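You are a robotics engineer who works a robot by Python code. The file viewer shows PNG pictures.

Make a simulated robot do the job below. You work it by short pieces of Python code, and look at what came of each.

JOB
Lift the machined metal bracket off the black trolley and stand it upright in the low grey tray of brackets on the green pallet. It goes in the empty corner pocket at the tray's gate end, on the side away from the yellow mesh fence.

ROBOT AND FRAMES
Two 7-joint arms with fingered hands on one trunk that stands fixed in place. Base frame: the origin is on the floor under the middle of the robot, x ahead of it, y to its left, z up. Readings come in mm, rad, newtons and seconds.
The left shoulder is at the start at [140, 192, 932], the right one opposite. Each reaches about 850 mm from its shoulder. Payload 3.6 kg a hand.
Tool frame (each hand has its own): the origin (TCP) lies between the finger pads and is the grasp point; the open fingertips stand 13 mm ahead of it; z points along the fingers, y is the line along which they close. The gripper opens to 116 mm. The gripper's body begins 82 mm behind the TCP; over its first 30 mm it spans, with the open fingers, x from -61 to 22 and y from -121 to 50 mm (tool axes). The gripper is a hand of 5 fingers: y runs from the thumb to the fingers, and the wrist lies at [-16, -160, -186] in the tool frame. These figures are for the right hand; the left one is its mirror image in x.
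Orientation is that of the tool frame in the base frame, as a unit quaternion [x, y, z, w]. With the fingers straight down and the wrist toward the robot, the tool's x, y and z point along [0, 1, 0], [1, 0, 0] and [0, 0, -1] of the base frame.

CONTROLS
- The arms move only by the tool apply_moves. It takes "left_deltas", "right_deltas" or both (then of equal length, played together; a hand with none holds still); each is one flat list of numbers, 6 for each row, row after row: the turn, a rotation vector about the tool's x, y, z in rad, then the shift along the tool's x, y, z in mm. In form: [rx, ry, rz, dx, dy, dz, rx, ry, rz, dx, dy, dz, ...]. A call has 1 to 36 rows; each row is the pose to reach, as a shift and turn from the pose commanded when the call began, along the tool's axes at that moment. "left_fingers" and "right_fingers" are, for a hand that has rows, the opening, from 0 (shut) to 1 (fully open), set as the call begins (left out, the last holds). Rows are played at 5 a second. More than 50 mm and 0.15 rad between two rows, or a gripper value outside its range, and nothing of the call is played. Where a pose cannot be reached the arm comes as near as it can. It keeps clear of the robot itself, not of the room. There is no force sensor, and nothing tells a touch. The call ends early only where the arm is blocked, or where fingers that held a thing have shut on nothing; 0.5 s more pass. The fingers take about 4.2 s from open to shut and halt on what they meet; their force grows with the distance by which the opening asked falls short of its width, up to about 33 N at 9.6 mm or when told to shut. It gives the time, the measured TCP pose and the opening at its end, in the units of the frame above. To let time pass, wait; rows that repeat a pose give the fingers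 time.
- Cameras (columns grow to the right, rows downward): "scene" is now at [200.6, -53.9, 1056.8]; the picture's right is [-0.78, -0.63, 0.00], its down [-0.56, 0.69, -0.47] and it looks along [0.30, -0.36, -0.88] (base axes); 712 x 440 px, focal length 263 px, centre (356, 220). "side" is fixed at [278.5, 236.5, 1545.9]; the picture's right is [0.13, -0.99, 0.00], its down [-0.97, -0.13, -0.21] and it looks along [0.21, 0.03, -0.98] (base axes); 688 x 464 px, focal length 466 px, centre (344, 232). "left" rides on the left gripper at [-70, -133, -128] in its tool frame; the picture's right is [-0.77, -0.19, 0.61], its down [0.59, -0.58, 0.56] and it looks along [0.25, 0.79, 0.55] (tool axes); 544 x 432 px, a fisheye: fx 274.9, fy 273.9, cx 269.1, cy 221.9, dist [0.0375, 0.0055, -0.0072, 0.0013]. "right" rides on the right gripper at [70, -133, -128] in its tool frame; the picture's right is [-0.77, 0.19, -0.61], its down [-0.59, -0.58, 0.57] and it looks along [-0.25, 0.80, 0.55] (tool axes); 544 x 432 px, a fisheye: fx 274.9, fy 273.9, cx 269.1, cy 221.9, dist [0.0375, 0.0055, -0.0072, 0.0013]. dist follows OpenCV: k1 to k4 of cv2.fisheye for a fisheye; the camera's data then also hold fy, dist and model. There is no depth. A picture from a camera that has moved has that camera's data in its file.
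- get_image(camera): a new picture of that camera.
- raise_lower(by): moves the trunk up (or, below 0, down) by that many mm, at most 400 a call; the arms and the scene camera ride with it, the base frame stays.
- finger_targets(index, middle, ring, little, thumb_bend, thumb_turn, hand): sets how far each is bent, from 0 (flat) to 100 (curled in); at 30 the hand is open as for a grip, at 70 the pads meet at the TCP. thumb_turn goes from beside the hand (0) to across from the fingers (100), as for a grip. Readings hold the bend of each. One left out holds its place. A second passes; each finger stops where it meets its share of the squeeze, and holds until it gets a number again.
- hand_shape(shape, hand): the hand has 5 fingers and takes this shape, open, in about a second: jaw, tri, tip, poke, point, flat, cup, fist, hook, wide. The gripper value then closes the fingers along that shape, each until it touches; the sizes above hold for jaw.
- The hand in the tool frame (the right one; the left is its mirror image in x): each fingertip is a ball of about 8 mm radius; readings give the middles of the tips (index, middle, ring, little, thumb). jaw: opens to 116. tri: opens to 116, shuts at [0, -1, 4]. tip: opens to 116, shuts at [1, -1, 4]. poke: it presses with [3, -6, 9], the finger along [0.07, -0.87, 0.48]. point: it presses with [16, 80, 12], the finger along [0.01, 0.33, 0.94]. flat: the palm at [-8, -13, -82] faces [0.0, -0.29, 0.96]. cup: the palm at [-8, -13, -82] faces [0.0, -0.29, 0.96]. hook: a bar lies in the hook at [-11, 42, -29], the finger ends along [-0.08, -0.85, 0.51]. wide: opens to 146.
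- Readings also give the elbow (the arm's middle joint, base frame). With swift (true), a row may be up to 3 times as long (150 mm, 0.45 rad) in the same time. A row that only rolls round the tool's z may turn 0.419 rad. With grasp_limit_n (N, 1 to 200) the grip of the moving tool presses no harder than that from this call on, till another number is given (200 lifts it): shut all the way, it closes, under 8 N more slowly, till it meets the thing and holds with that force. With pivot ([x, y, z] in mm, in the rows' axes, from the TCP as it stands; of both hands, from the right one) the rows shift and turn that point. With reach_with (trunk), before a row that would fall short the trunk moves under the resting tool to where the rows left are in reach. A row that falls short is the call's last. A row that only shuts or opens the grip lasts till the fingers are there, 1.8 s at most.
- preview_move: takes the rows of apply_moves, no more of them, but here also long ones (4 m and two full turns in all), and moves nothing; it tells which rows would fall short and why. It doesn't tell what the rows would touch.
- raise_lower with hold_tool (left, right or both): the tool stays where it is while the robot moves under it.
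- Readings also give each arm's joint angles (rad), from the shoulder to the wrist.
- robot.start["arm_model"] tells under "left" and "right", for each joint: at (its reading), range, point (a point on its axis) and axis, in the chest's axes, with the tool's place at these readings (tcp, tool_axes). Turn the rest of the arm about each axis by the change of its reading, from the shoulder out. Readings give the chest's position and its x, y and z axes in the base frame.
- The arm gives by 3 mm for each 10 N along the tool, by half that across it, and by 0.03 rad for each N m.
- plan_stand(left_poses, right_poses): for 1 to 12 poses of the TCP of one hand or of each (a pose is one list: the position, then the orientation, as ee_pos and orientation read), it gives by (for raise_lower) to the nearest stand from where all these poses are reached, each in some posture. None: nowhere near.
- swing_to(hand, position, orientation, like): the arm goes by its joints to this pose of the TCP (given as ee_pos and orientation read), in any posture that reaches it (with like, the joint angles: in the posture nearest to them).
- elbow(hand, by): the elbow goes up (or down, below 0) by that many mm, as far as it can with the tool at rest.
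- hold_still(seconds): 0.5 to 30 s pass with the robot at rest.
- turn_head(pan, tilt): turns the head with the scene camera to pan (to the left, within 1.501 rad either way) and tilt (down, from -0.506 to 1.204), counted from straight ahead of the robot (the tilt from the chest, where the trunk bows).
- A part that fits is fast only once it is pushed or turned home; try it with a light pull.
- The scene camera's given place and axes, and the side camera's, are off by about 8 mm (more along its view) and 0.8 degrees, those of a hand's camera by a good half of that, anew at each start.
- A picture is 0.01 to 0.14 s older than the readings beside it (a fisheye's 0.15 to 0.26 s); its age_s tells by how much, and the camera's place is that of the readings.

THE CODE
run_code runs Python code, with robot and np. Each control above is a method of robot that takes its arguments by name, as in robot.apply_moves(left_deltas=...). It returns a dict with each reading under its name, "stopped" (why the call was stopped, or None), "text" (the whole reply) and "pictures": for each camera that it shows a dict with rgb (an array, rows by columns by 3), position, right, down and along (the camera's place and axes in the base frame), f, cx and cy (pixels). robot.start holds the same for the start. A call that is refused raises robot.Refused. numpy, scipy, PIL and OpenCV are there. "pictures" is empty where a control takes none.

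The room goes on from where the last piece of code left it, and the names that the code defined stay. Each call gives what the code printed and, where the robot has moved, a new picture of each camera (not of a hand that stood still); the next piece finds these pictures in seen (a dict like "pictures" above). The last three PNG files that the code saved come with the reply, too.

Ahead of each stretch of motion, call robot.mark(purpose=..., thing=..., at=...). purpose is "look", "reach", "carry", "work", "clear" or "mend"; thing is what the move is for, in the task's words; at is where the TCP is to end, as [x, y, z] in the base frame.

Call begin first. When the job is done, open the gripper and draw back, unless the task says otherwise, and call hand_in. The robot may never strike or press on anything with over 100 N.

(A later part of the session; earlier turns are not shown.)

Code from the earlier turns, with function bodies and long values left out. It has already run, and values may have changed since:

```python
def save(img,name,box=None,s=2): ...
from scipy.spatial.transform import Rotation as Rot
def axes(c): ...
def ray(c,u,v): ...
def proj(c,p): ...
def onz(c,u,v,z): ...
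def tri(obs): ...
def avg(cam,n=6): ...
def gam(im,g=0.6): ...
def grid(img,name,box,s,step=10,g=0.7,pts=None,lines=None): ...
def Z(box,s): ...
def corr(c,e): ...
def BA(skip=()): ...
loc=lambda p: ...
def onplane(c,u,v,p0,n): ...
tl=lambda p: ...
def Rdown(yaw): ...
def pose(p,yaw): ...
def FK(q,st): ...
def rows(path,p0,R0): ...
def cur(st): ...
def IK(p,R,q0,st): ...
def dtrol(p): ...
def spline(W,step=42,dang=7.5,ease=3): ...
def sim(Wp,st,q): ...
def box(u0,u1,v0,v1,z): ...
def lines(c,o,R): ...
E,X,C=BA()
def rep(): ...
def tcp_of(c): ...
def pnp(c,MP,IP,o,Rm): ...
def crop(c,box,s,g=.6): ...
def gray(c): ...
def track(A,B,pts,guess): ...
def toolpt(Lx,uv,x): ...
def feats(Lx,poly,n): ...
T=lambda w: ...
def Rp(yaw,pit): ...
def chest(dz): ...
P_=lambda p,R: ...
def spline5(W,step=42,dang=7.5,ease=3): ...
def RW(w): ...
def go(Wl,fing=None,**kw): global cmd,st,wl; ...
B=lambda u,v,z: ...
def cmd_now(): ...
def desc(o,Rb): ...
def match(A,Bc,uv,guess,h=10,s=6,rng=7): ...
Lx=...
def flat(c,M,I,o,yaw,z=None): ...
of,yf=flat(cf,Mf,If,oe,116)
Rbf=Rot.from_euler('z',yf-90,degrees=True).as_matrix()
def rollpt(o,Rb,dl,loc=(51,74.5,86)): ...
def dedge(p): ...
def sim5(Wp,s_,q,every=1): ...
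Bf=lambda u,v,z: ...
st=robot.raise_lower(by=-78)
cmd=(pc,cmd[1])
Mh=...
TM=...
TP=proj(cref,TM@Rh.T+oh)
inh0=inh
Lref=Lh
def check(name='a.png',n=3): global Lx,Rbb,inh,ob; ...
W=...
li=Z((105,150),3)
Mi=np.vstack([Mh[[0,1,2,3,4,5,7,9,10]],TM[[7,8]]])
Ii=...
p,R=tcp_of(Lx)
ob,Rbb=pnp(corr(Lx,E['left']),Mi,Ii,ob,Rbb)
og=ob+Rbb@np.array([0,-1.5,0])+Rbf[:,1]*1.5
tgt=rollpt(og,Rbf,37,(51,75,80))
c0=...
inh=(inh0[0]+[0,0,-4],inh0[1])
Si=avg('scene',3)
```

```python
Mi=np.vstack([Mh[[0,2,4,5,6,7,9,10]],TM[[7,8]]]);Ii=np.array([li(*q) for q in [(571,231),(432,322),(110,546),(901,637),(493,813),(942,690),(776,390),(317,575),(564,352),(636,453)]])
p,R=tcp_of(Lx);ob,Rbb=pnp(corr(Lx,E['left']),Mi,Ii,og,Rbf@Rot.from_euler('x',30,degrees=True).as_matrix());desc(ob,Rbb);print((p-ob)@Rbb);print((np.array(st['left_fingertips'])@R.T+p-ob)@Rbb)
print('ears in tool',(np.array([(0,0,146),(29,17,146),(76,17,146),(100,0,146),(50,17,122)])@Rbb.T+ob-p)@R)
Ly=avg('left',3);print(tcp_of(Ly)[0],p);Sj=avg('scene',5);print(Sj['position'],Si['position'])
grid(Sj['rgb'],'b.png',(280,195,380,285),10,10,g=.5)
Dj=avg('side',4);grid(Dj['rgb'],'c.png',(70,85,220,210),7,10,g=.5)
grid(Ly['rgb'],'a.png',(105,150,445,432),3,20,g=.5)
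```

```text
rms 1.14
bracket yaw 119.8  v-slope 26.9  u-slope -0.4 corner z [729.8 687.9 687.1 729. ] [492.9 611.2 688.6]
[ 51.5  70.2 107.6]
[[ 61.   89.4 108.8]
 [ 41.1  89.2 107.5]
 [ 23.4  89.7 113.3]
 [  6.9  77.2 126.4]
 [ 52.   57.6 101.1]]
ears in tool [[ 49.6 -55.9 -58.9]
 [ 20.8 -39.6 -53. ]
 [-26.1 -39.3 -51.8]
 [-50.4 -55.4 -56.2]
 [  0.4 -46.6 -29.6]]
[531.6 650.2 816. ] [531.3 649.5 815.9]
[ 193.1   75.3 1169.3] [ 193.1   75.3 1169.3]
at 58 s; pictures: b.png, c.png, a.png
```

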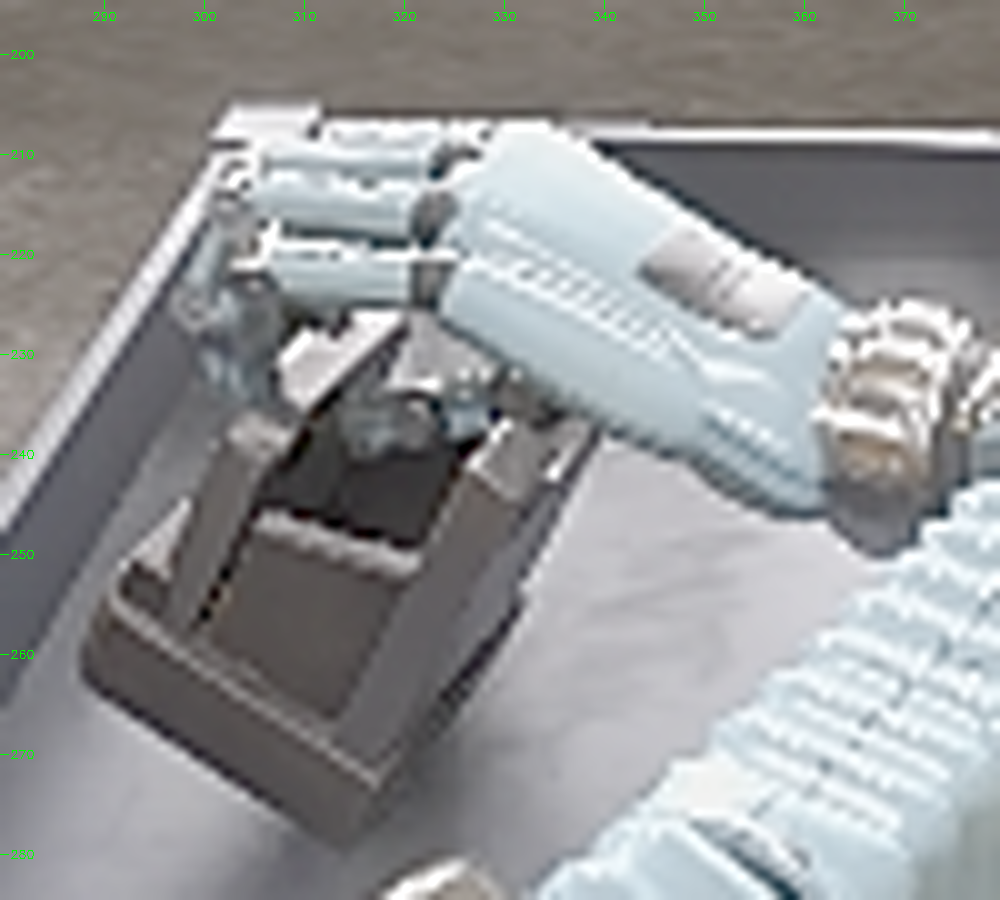

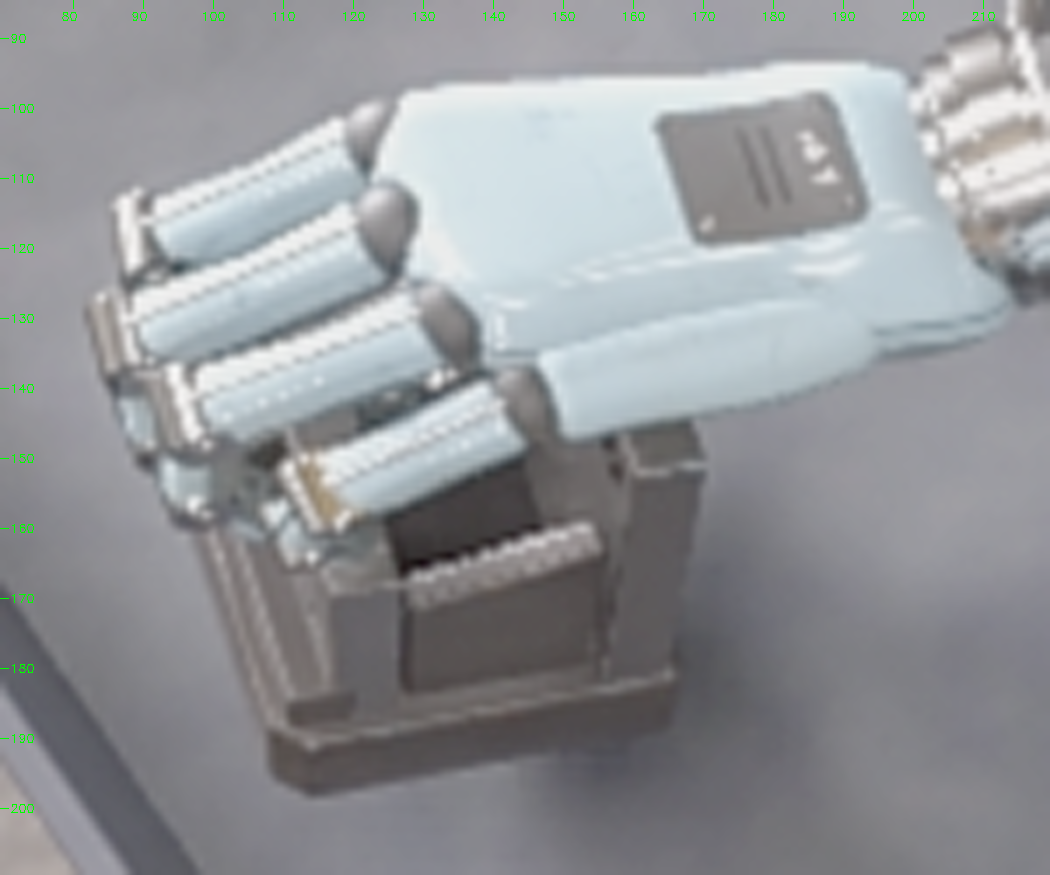

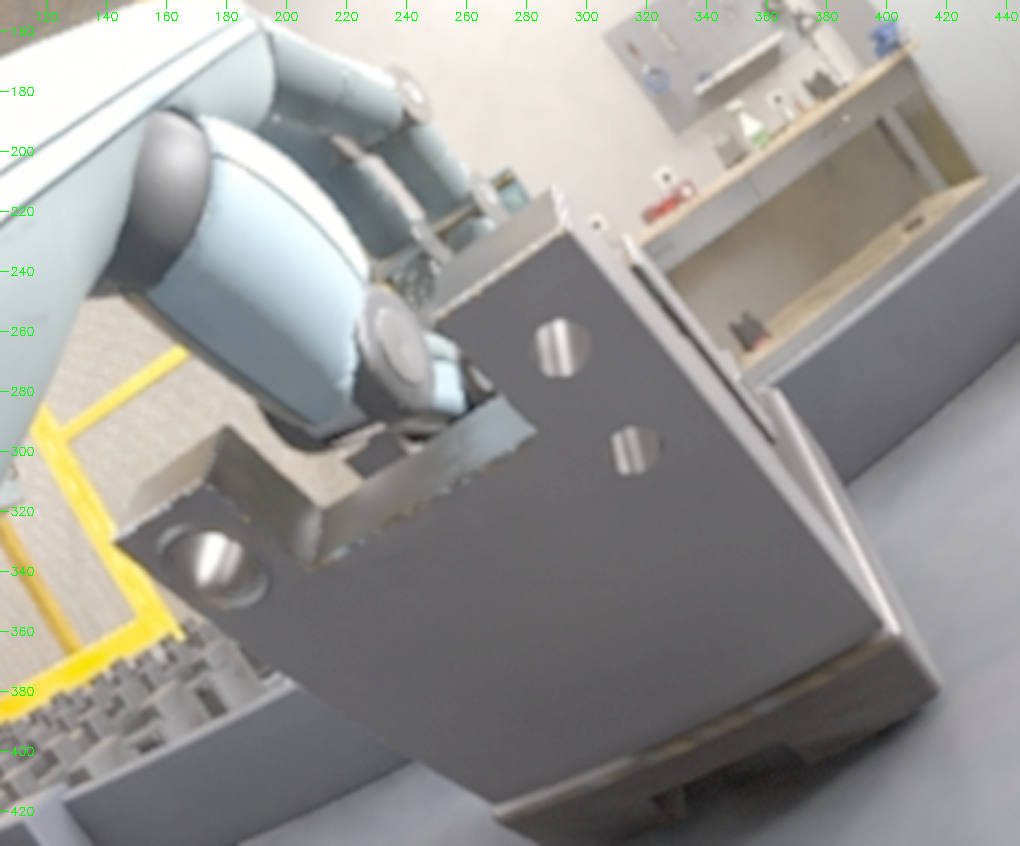

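```python
robot.mark(purpose="mend",thing="machined metal bracket",at=cmd[0].round().tolist())
st=robot.finger_targets(little=53,hand='left');rep()
print(cmd_now(),cmd[0])
avg('left',2);Lx=avg('left',3);print(tcp_of(Lx)[0]);Sj=avg('scene',3);print(Sj['position'])
grid(Sj['rgb'],'b.png',(280,195,380,285),8,10,g=.5)
grid(Lx['rgb'],'a.png',(105,150,445,432),3,20,g=.5)
```

```text
{'stopped': None, 'time': 59.6, 'left_ee_pos': [530.5, 651.0, 811.2], 'left_orientation': [-0.231, 0.899, 0.362, -0.087], 'left_gripper_width': 24.9, 'left_shape': 'fingers', 'left_bend': [59.0, 59.0, 59.0, 63.0, 60.0, 100.0], 'left_fingertips': [[-10.1, 22.9, 6.0], [9.2, 22.0, 5.8], [28.3, 24.1, 0.1], [44.3, 21.4, -16.0], [-0.1, -16.2, 3.3]], 'left_joint angles': [1.061, 0.696, 0.093, 0.723, -1.129, -1.806, 1.51], 'left_elbow': [355.9, 337.5, 842.3], 'chest position': [87.0, -0.3, 993.3]}
[532.7 646.6 798.6] [532.2 646.6 797.9]
[531.6 651.2 811.5]
[ 193.5   75.9 1169.2]
at 60 s; pictures: scene, left, side, b.png, a.png
```

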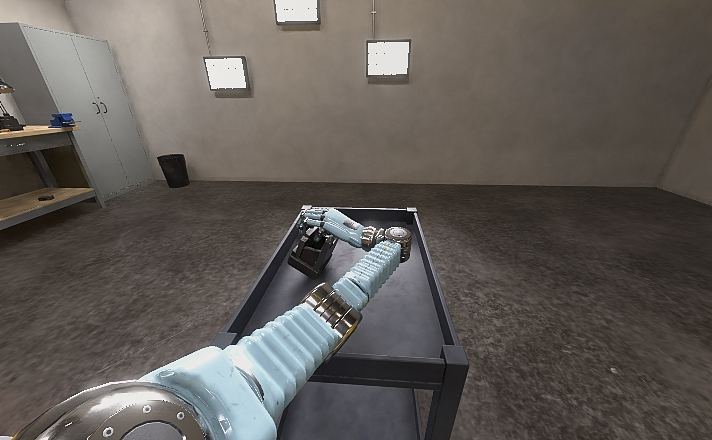

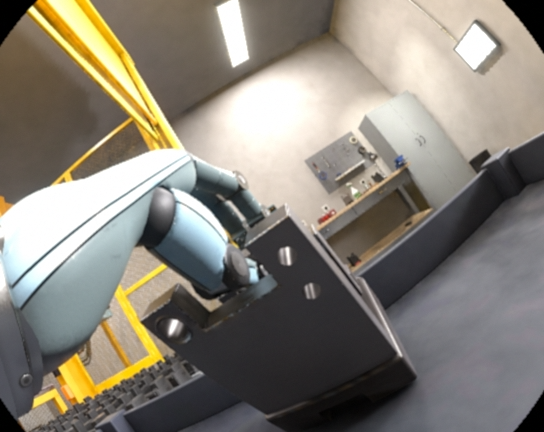

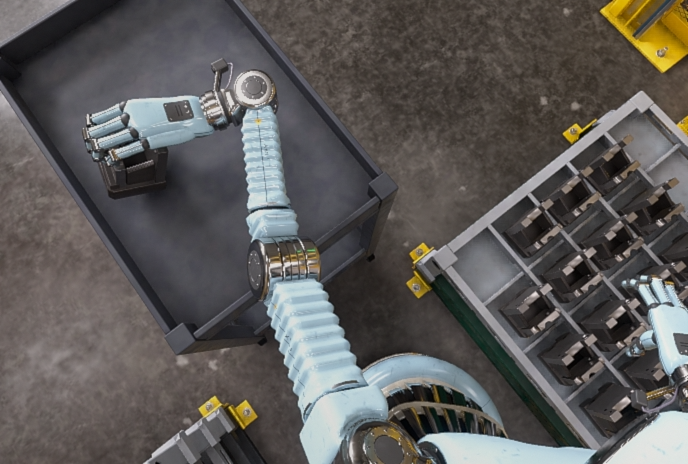

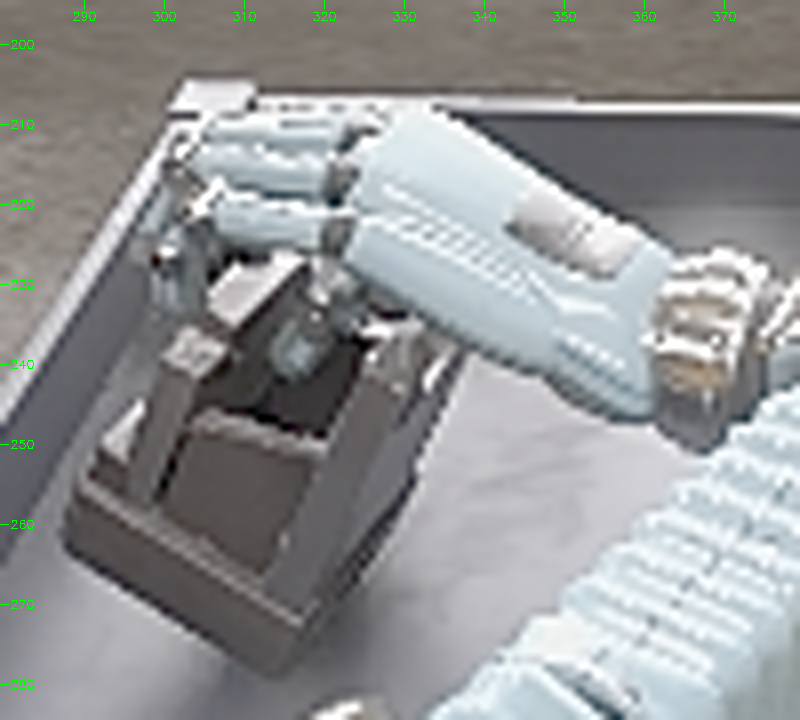

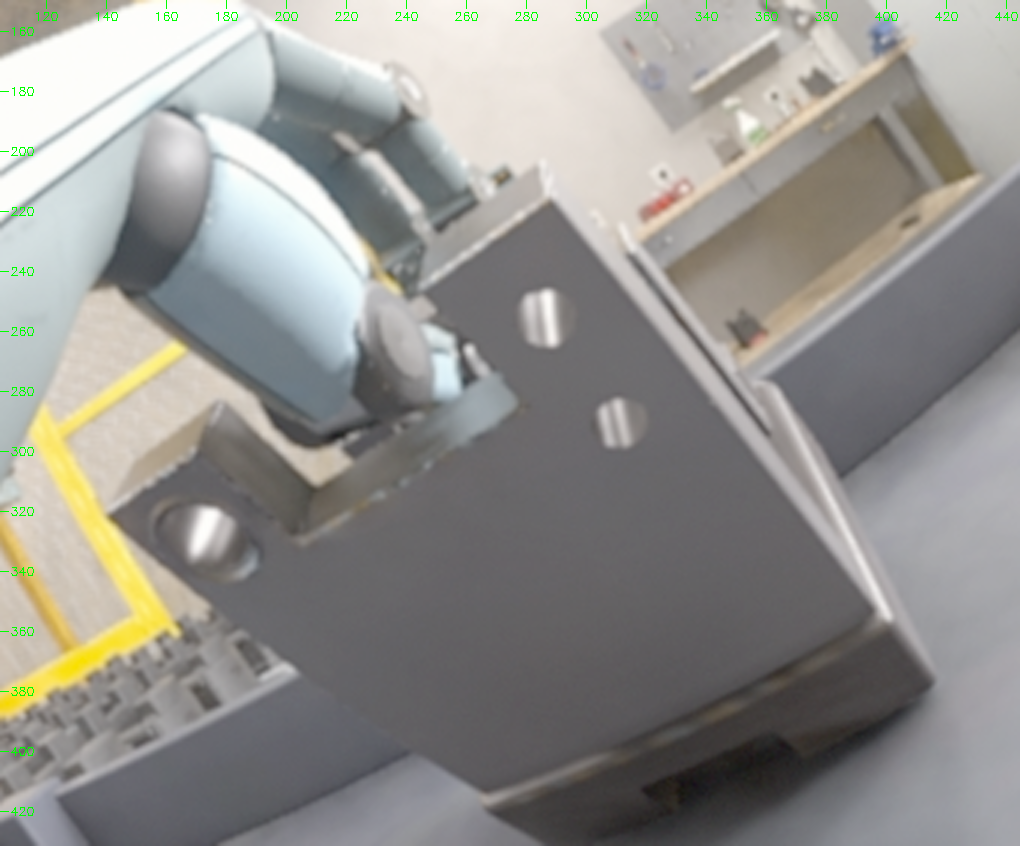

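```python
vy=Rdown(yf)[:,1];c0=cmd[0].copy();tgt=c0-vy*3+[0,0,-13]
robot.mark(purpose="mend",thing="machined metal bracket",at=tgt.round().tolist())
go(np.array([[*(c0+(tgt-c0)*t),yf,43-3*t] for t in (.15,.35,.6,.8,.95,1)]),grasp_limit_n=200)
avg('left',2);Lx=avg('left',3);print(tcp_of(Lx)[0],cmd[0]);Sj=avg('scene',3);print(Sj['position'])
grid(Sj['rgb'],'b.png',(280,195,380,285),8,10,g=.5)
grid(Lx['rgb'],'a.png',(105,150,445,432),3,20,g=.5)
```

```text
{'stopped': None, 'time': 61.2, 'left_ee_pos': [534.7, 647.9, 799.4], 'left_orientation': [-0.233, 0.909, 0.337, -0.083], 'left_gripper_width': 26.0, 'left_shape': 'fingers', 'left_bend': [58.0, 58.0, 58.0, 54.0, 60.0, 100.0], 'left_fingertips': [[-10.4, 24.4, 6.3], [9.1, 24.0, 6.1], [28.2, 25.2, 0.2], [43.4, 34.8, -15.2], [0.2, -14.7, 1.6]], 'left_joint angles': [1.073, 0.684, 0.115, 0.705, -1.101, -1.801, 1.522], 'left_elbow': [364.0, 338.2, 844.9], "left joints allow a turn about the tool's z of": [2.793, 0.0], 'chest position': [87.0, -0.4, 993.3]}
[533.5 648.1 797.7] [533.6 644.  784.9]
[ 193.6   75.7 1169.2]
at 61 s; pictures: scene, left, side, b.png, a.png
```

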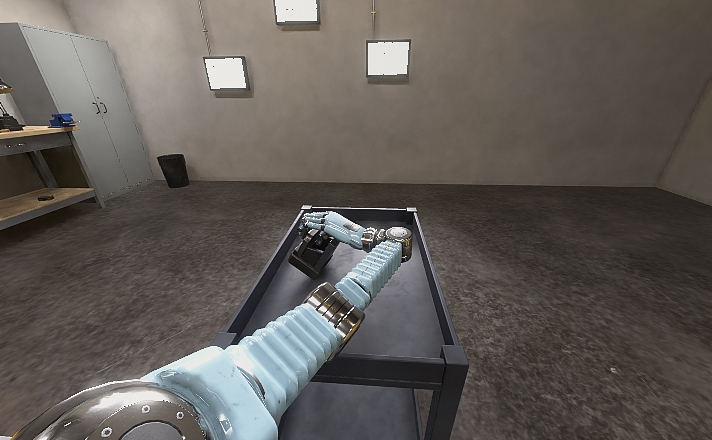

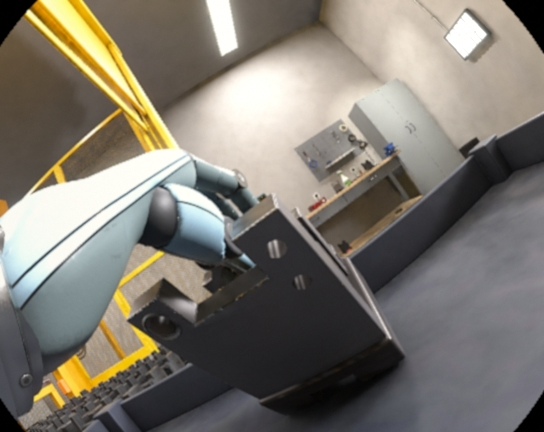

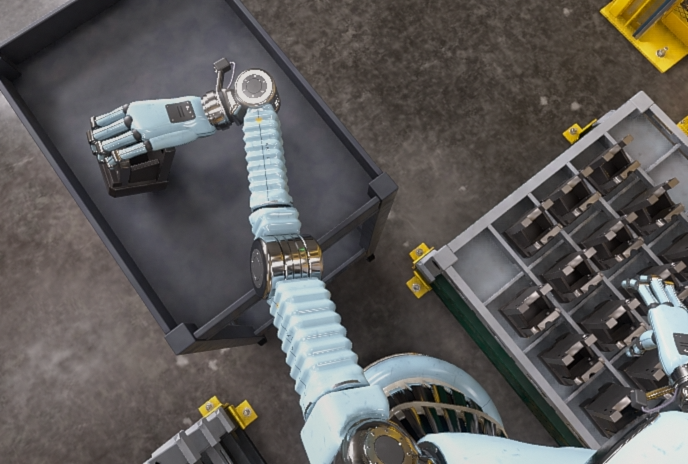

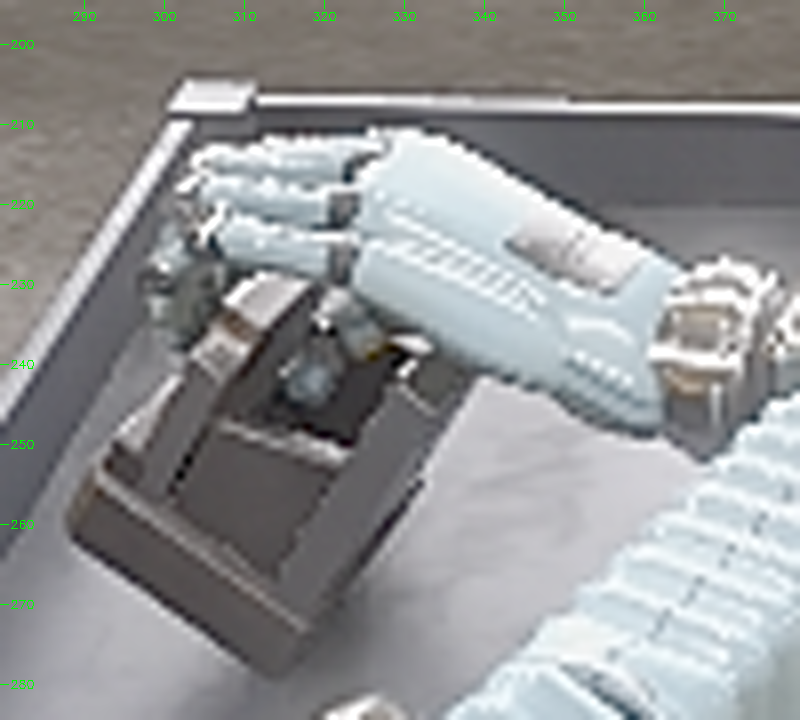

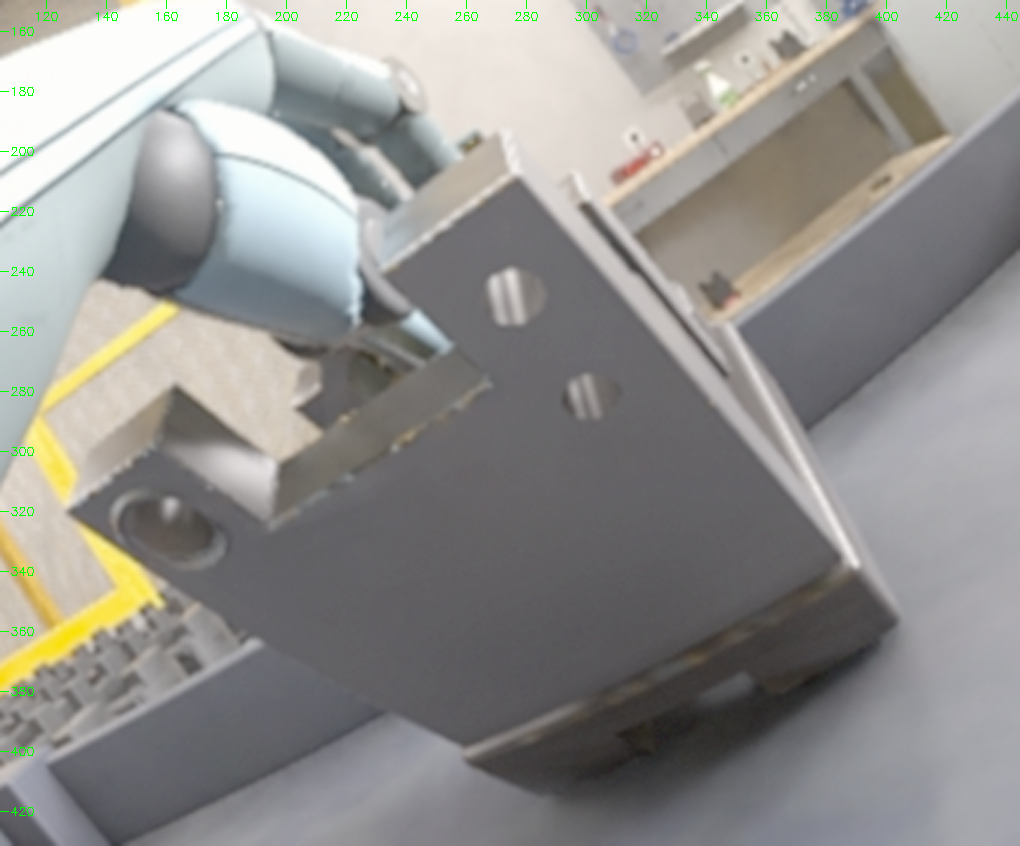

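```python
robot.mark(purpose="mend",thing="machined metal bracket",at=cmd[0].round().tolist())
st=robot.finger_targets(index=90,middle=90,ring=90,little=90,thumb_bend=90,hand='left');rep()
st=robot.hold_still(seconds=1.5);rep()
avg('left',2);Lx=avg('left',3);print(tcp_of(Lx)[0],cmd[0]);Sj=avg('scene',3);print(Sj['position'])
grid(Sj['rgb'],'b.png',(280,195,380,285),8,10,g=.5)
grid(Lx['rgb'],'a.png',(105,150,445,432),3,20,g=.5)
```

```text
{'stopped': None, 'time': 62.4, 'left_ee_pos': [534.7, 645.5, 800.5], 'left_orientation': [-0.221, 0.912, 0.332, -0.09], 'left_gripper_width': 14.0, 'left_shape': 'fingers', 'left_bend': [59.0, 59.0, 60.0, 61.0, 68.0, 100.0], 'left_fingertips': [[-10.3, 23.3, 5.7], [9.2, 23.0, 6.1], [27.3, 22.1, -0.4], [48.0, 22.1, -15.1], [-1.7, -4.3, 2.2]], 'left_joint angles': [1.063, 0.682, 0.115, 0.737, -1.094, -1.796, 1.48], 'left_elbow': [358.6, 336.4, 842.0], 'chest position': [86.8, -0.2, 992.5]}
{'stopped': None, 'time': 63.9, 'left_ee_pos': [534.3, 645.5, 798.9], 'left_orientation': [-0.219, 0.913, 0.331, -0.09], 'left_gripper_width': 14.0, 'left_shape': 'fingers', 'left_bend': [59.0, 59.0, 60.0, 62.0, 68.0, 100.0], 'left_fingertips': [[-10.3, 23.3, 5.7], [9.2, 23.0, 6.1], [27.3, 22.1, -0.4], [48.0, 22.1, -15.1], [-1.7, -4.3, 2.2]], 'left_joint angles': [1.058, 0.684, 0.117, 0.745, -1.091, -1.796, 1.475], 'left_elbow': [360.5, 339.3, 842.6], 'chest position': [86.8, -0.1, 992.5]}
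[534.6 645.2 799.6] [533.6 644.  784.9]
[ 193.6   75.1 1169.2]
at 64 s; pictures: scene, left, side, b.png, a.png
```

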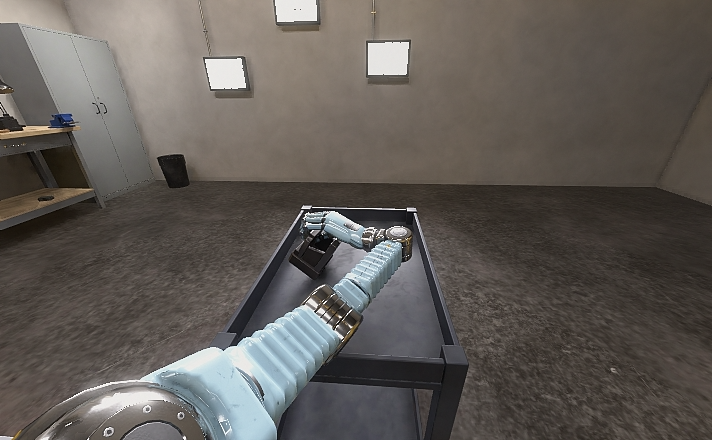

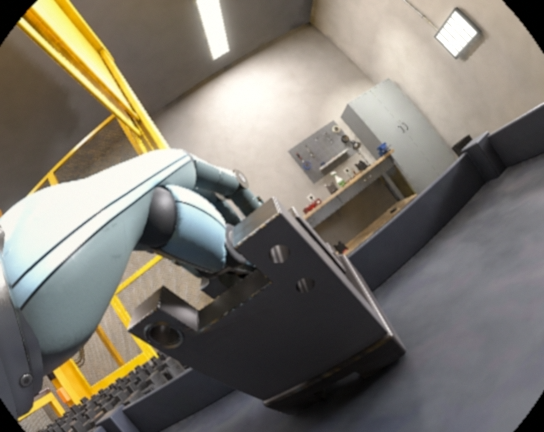

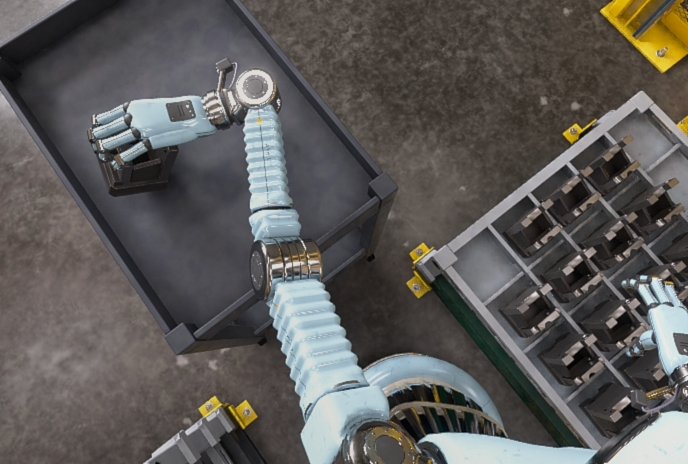

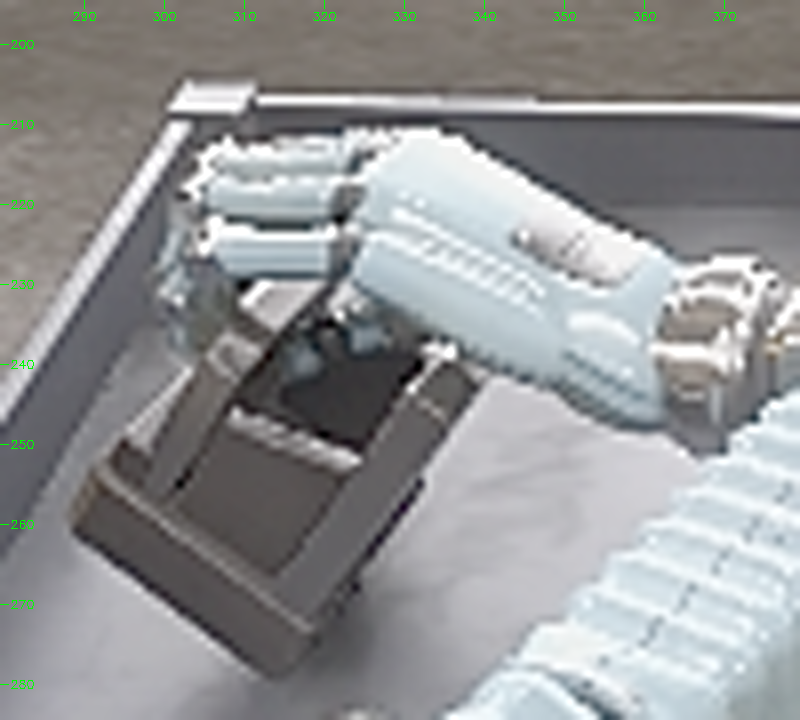

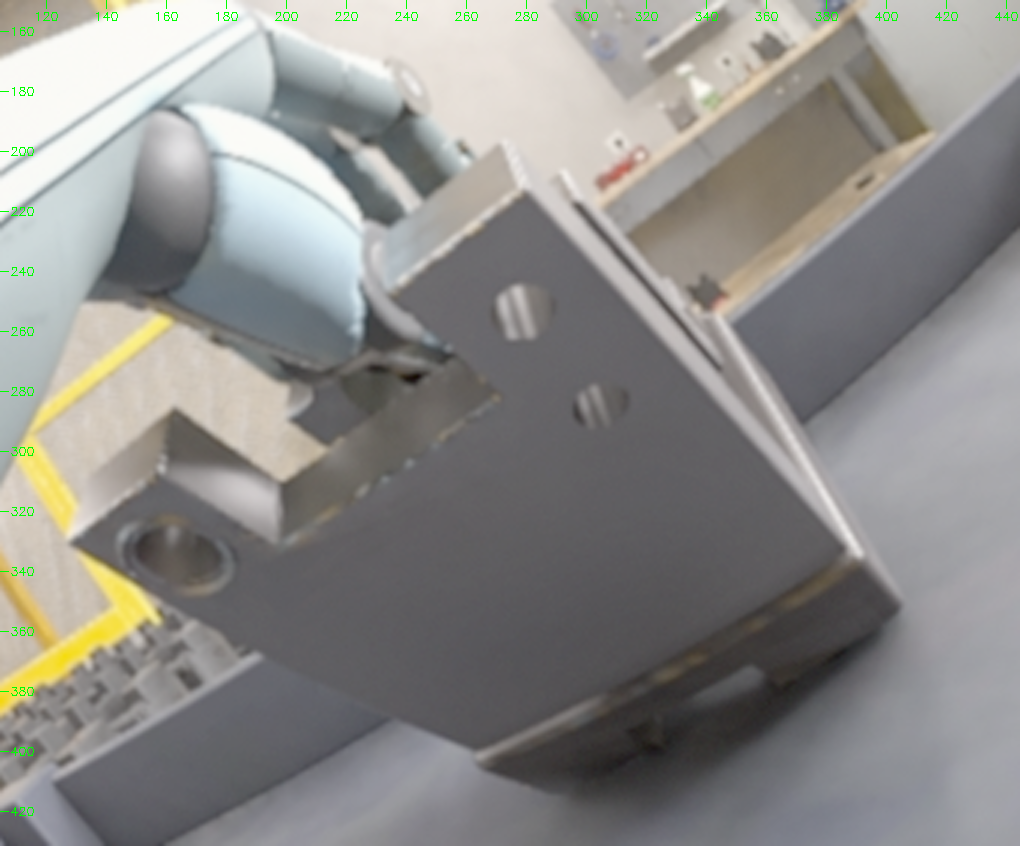

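```python
MI=np.vstack([Mh[[0,2,3,4,5,6,7,10]],TM[[7,8,9]]])
def setref(pts,o,Rb):
    global Lref,TP,TM,inh,inh0,ob,Rbb
    c=corr(Lx,E['left']);p,R=tcp_of(Lx);k=[i for i,q in enumerate(pts) if q]
    ob,Rbb=pnp(c,MI[k],np.array([li(*pts[i]) for i in k]),o,Rb);TM=MI;TP=proj(c,TM@Rbb.T+ob);Lref=Lx;inh=inh0=((ob-p)@R,R.T@Rbb)
    desc(ob,Rbb);print('TCP',(p-ob)@Rbb,((np.array(st['left_fingertips'])@R.T+p-ob)@Rbb).round(1).tolist())
setref([(529,187),(390,293),(166,472),(68,542),(860,556),(473,761),(903,607),(280,545),(524,312),(601,406),(176,555)],ob,Rbb)
c0=cmd[0].copy()
W=np.array([[*(c0-vy*dv+[0,0,dz]),yf,pt] for dv,dz,pt in [(1,1,40.5),(3,2,41.5),(6,3,43),(9,4.5,44.5),(11,6,46),(13,7.5,47),(14,9,47.5),(14,10.5,47.5),(14,12,47.5)]])
robot.mark(purpose="carry",thing="machined metal bracket",at=W[-1,:3].round().tolist())
go(W);check();Sj=avg('scene',3);print(Sj['position'])
grid(Sj['rgb'],'b.png',(280,195,380,285),8,10,g=.5)
```

```text
rms 0.79
bracket yaw 120.3  v-slope 31.9  u-slope -0.2 corner z [737.8 688.9 688.5 737.4] [492.3 609.7 689.7]
TCP [54.  66.  88.7] [[65.6, 89.3, 86.6], [46.1, 90.1, 85.8], [27.8, 89.2, 91.9], [6.8, 88.1, 106.1], [55.6, 61.9, 85.9]]
{'stopped': None, 'time': 66.0, 'left_ee_pos': [544.6, 632.8, 803.4], 'left_orientation': [-0.216, 0.891, 0.384, -0.106], 'left_gripper_width': 14.0, 'left_shape': 'fingers', 'left_bend': [60.0, 60.0, 61.0, 63.0, 68.0, 100.0], 'left_fingertips': [[-10.3, 22.6, 6.3], [9.3, 20.3, 5.2], [28.0, 21.0, 0.6], [48.3, 20.6, -14.5], [-2.1, -5.7, 1.7]], 'left_joint angles': [1.1, 0.656, 0.045, 0.627, -1.164, -1.813, 1.55], 'left_elbow': [368.1, 325.6, 843.3], "left joints allow a turn about the tool's z of": [2.967, 0.0], 'chest position': [87.5, -0.7, 991.7]}
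cost 12.8 sag [ 3.2 -0.   5. ] rot [0.5 0.2 1.4] TCP in bracket [54.4 67.7 90.1] turn in hand [ 2.1  0.1 -0.1]
tips [[65.9, 90.3, 86.5], [46.2, 88.9, 87.0], [27.4, 90.0, 91.3], [6.8, 89.0, 105.8], [56.3, 62.2, 87.8]]
bracket yaw 120.5  v-slope 40.8  u-slope -0.2 corner z [749.  688.6 688.3 748.7] [492.7 610.3 689.6]
[ 195.    75.5 1168.9]
at 66 s; pictures: scene, left, side, a.png, b.png
```

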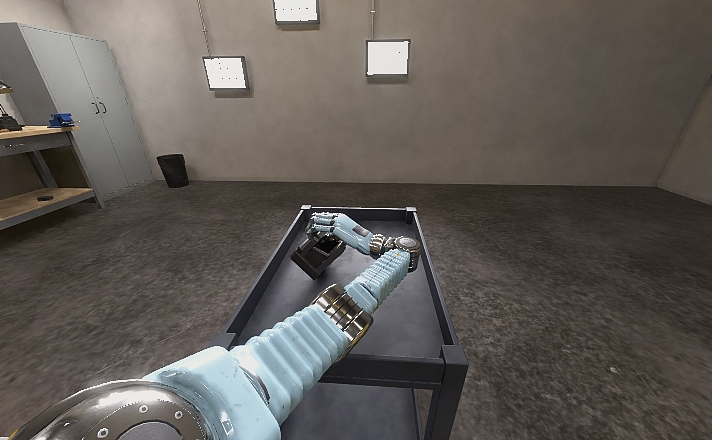

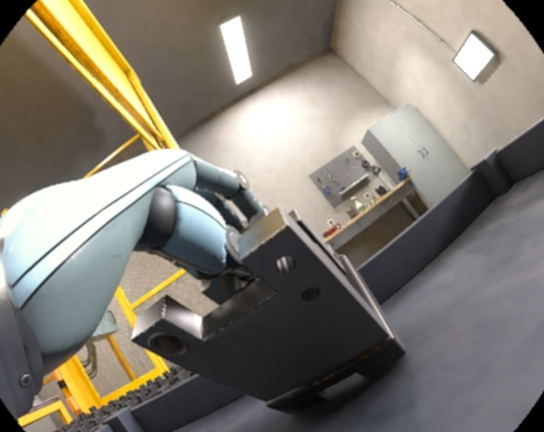

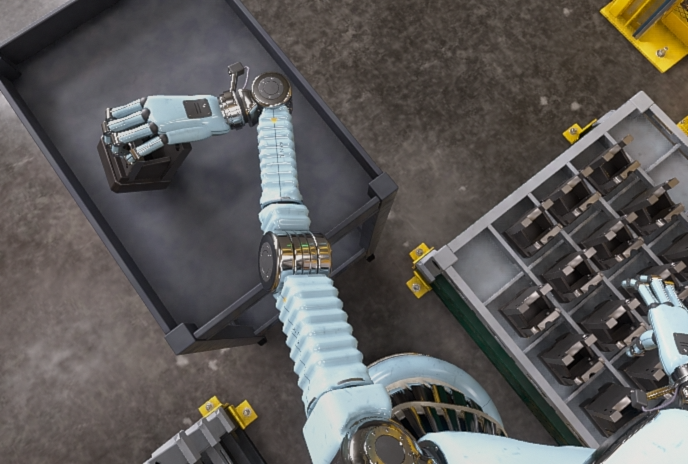

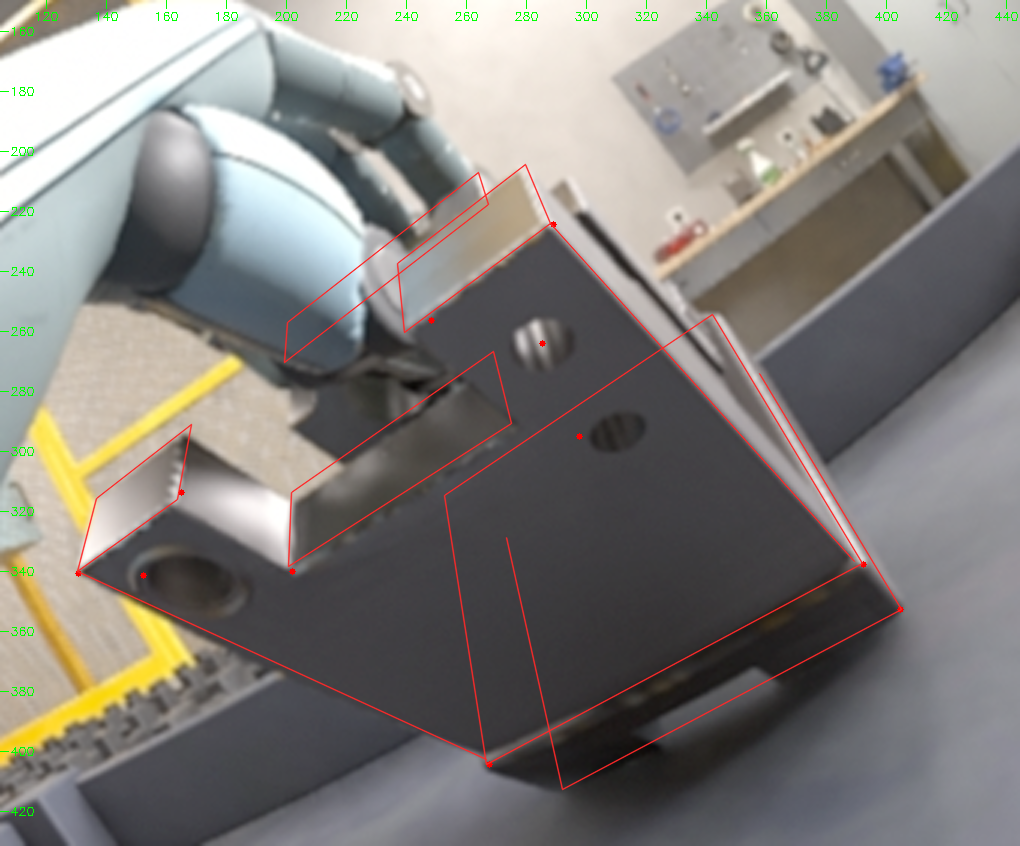

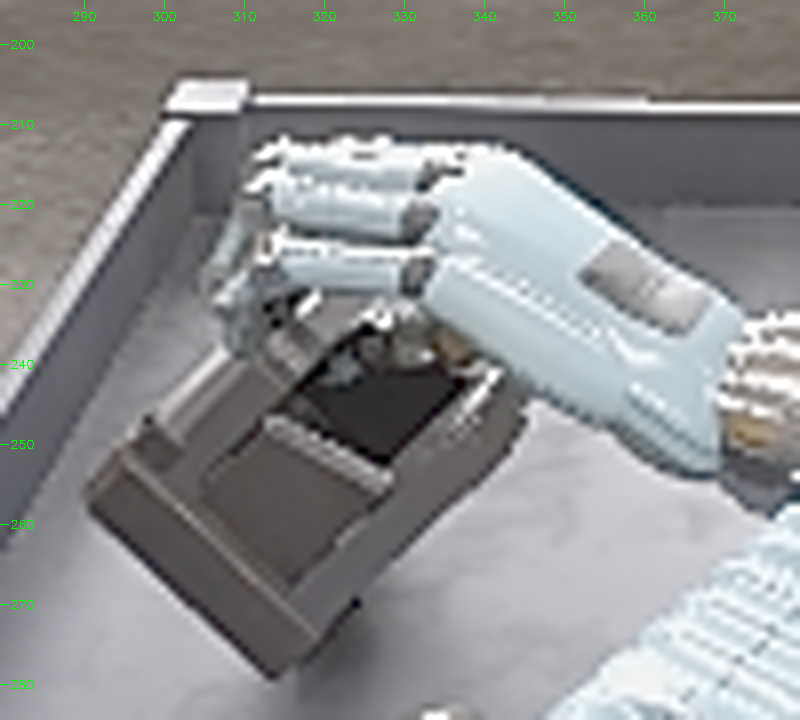

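```python
Lref=Lx;TP=proj(corr(Lx,E['left']),TM@Rbb.T+ob)
c0=cmd[0].copy()
go(np.array([[*(c0+[0,0,dz]),yf,47.5] for dz in (2,4,6,8,10,11.5,13)]));check();Sj=avg('scene',3);print(Sj['position'])
grid(Sj['rgb'],'b.png',(280,195,380,285),8,10,g=.5)
```

```text
{'stopped': None, 'time': 67.8, 'left_ee_pos': [542.2, 634.3, 806.4], 'left_orientation': [-0.219, 0.893, 0.378, -0.11], 'left_gripper_width': 15.2, 'left_shape': 'fingers', 'left_bend': [61.0, 63.0, 66.0, 69.0, 69.0, 100.0], 'left_fingertips': [[-9.6, 20.1, 6.3], [8.6, 18.1, 5.1], [28.4, 15.4, -0.9], [48.8, 11.0, -16.4], [-3.1, -9.0, 3.1]], 'left_joint angles': [1.093, 0.663, 0.047, 0.66, -1.159, -1.826, 1.517], 'left_elbow': [365.4, 329.3, 842.3], "left joints allow a turn about the tool's z of": [2.967, 0.0], 'chest position': [89.5, 2.0, 992.5]}
cost 12.2 sag [ 3.   1.1 -5.4] rot [1.  0.8 1.5] TCP in bracket [53.2 70.2 90.9] turn in hand [4.7 2.6 3.9]
tips [[65.5, 89.4, 86.6], [47.1, 89.5, 86.5], [26.8, 88.7, 90.9], [4.9, 85.8, 104.7], [55.5, 61.1, 87.4]]
bracket yaw 125.8  v-slope 42.9  u-slope 0.1 corner z [752.  689.  689.2 752.2] [494.2 610.4 690. ]
[ 196.5   77.5 1168.4]
at 68 s; pictures: scene, left, side, a.png, b.png
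```

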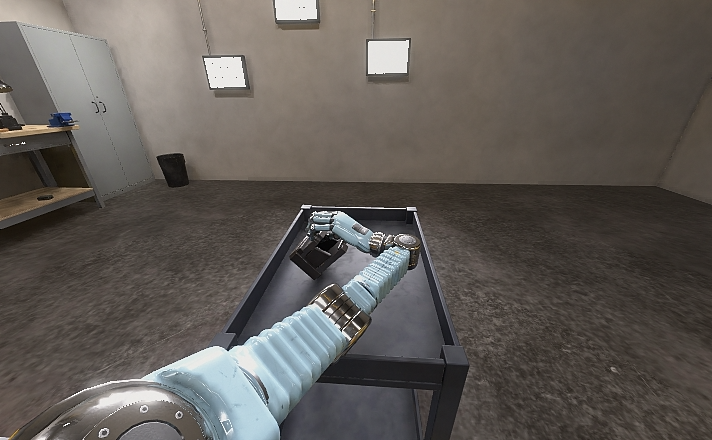

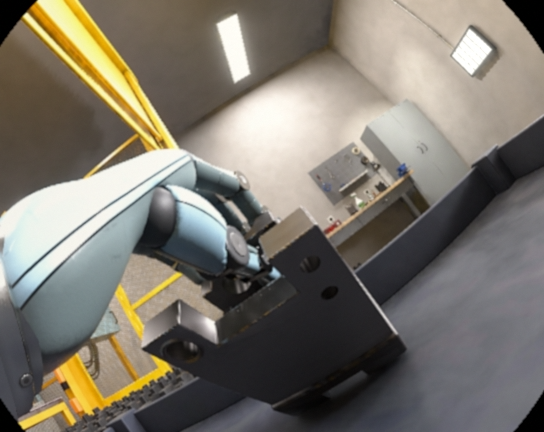

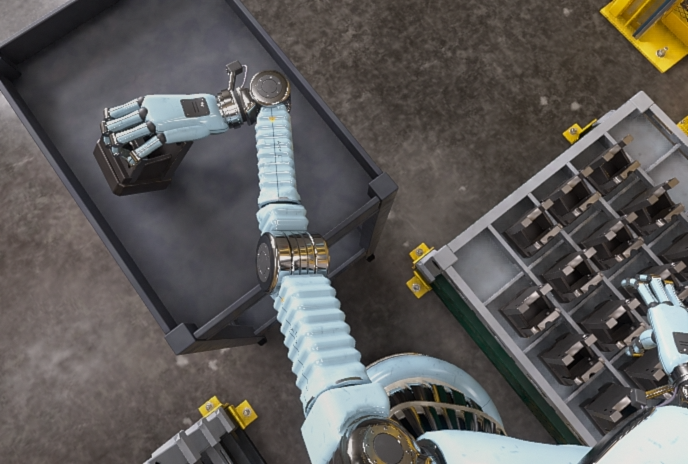

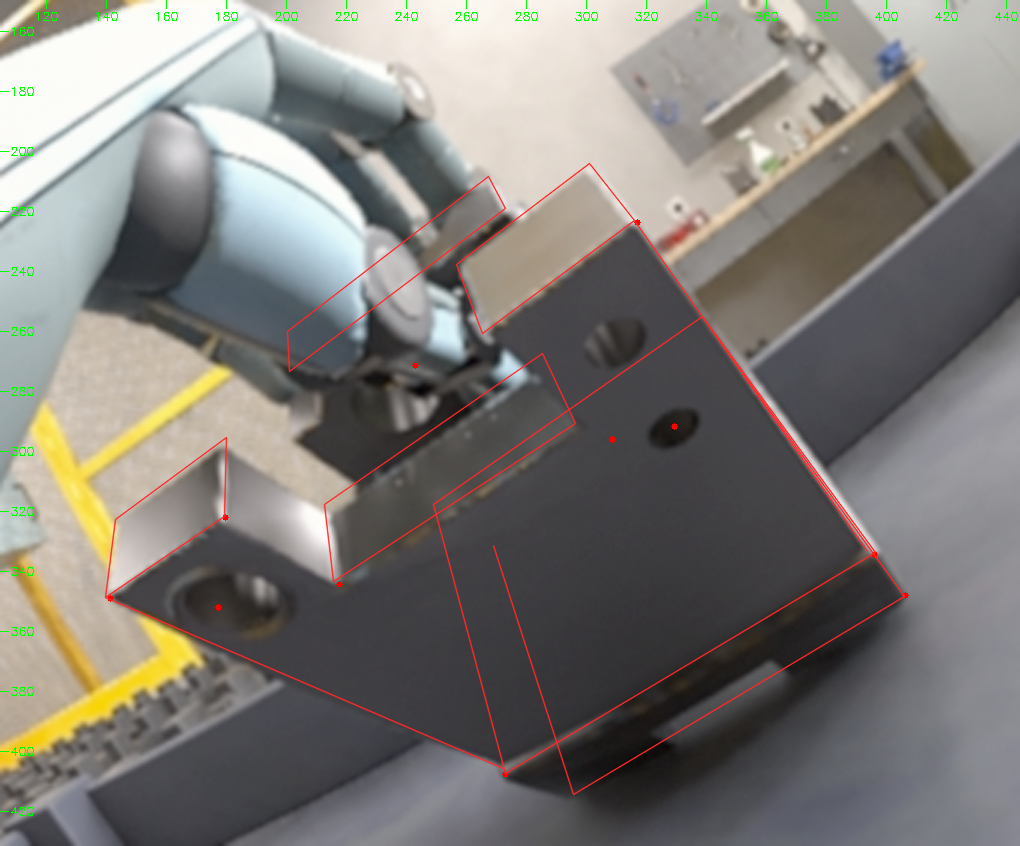

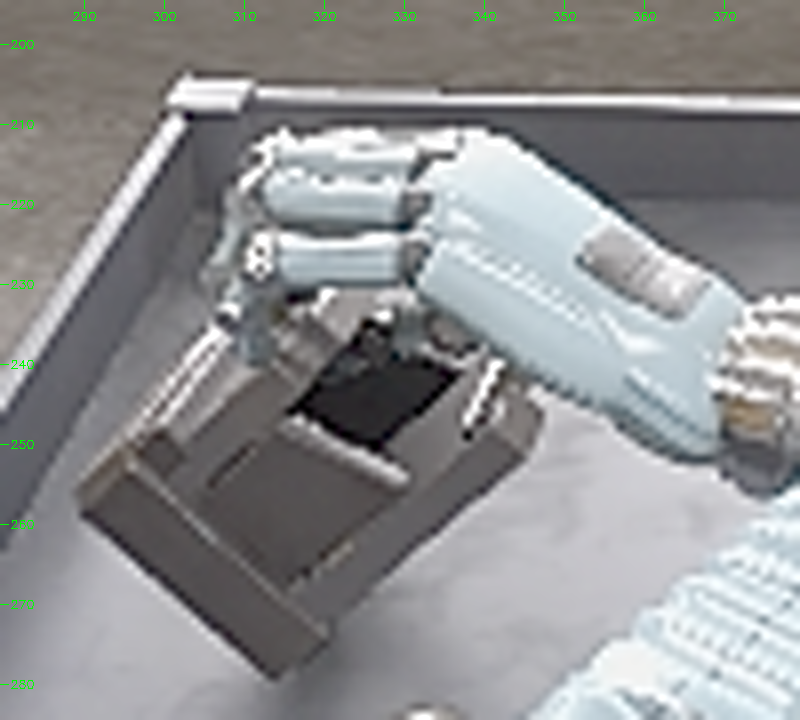

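```python
Lref=Lx;TP=proj(corr(Lx,E['left']),TM@Rbb.T+ob)
c0=cmd[0].copy()
go(np.array([[*(c0+[0,0,dz]),yf,47.5] for dz in (1.5,3,5,7,8.5,10)]));check();Sj=avg('scene',3);print(Sj['position'])
grid(Sj['rgb'],'b.png',(280,195,380,285),8,10,g=.5)
```

```text
{'stopped': None, 'time': 69.3, 'left_ee_pos': [541.5, 635.7, 809.7], 'left_orientation': [-0.219, 0.893, 0.377, -0.111], 'left_gripper_width': 16.1, 'left_shape': 'fingers', 'left_bend': [62.0, 65.0, 69.0, 72.0, 62.0, 99.0], 'left_fingertips': [[-9.7, 19.0, 5.9], [8.6, 15.0, 5.3], [28.1, 9.7, -1.5], [48.7, 2.9, -17.2], [-3.7, -10.7, 4.0]], 'left_joint angles': [1.087, 0.668, 0.047, 0.677, -1.157, -1.829, 1.499], 'left_elbow': [365.4, 332.8, 845.0], "left joints allow a turn about the tool's z of": [2.967, 0.0], 'chest position': [89.0, 1.9, 992.6]}
cost 15.3 sag [  1.4   3.6 -11.7] rot [1.1 1.  1.6] TCP in bracket [52.7 72.5 94.9] turn in hand [6.9 7.2 9.8]
tips [[67.0, 89.1, 91.3], [48.4, 89.0, 88.9], [27.4, 87.9, 92.4], [3.6, 85.4, 104.4], [54.8, 61.3, 91.0]]
bracket yaw 133.7  v-slope 45.1  u-slope 0.4 corner z [754.  688.5 689.2 754.7] [493.  611.3 689.5]
[ 197.    78.7 1168.2]
at 69 s; pictures: scene, left, side, a.png, b.png
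```

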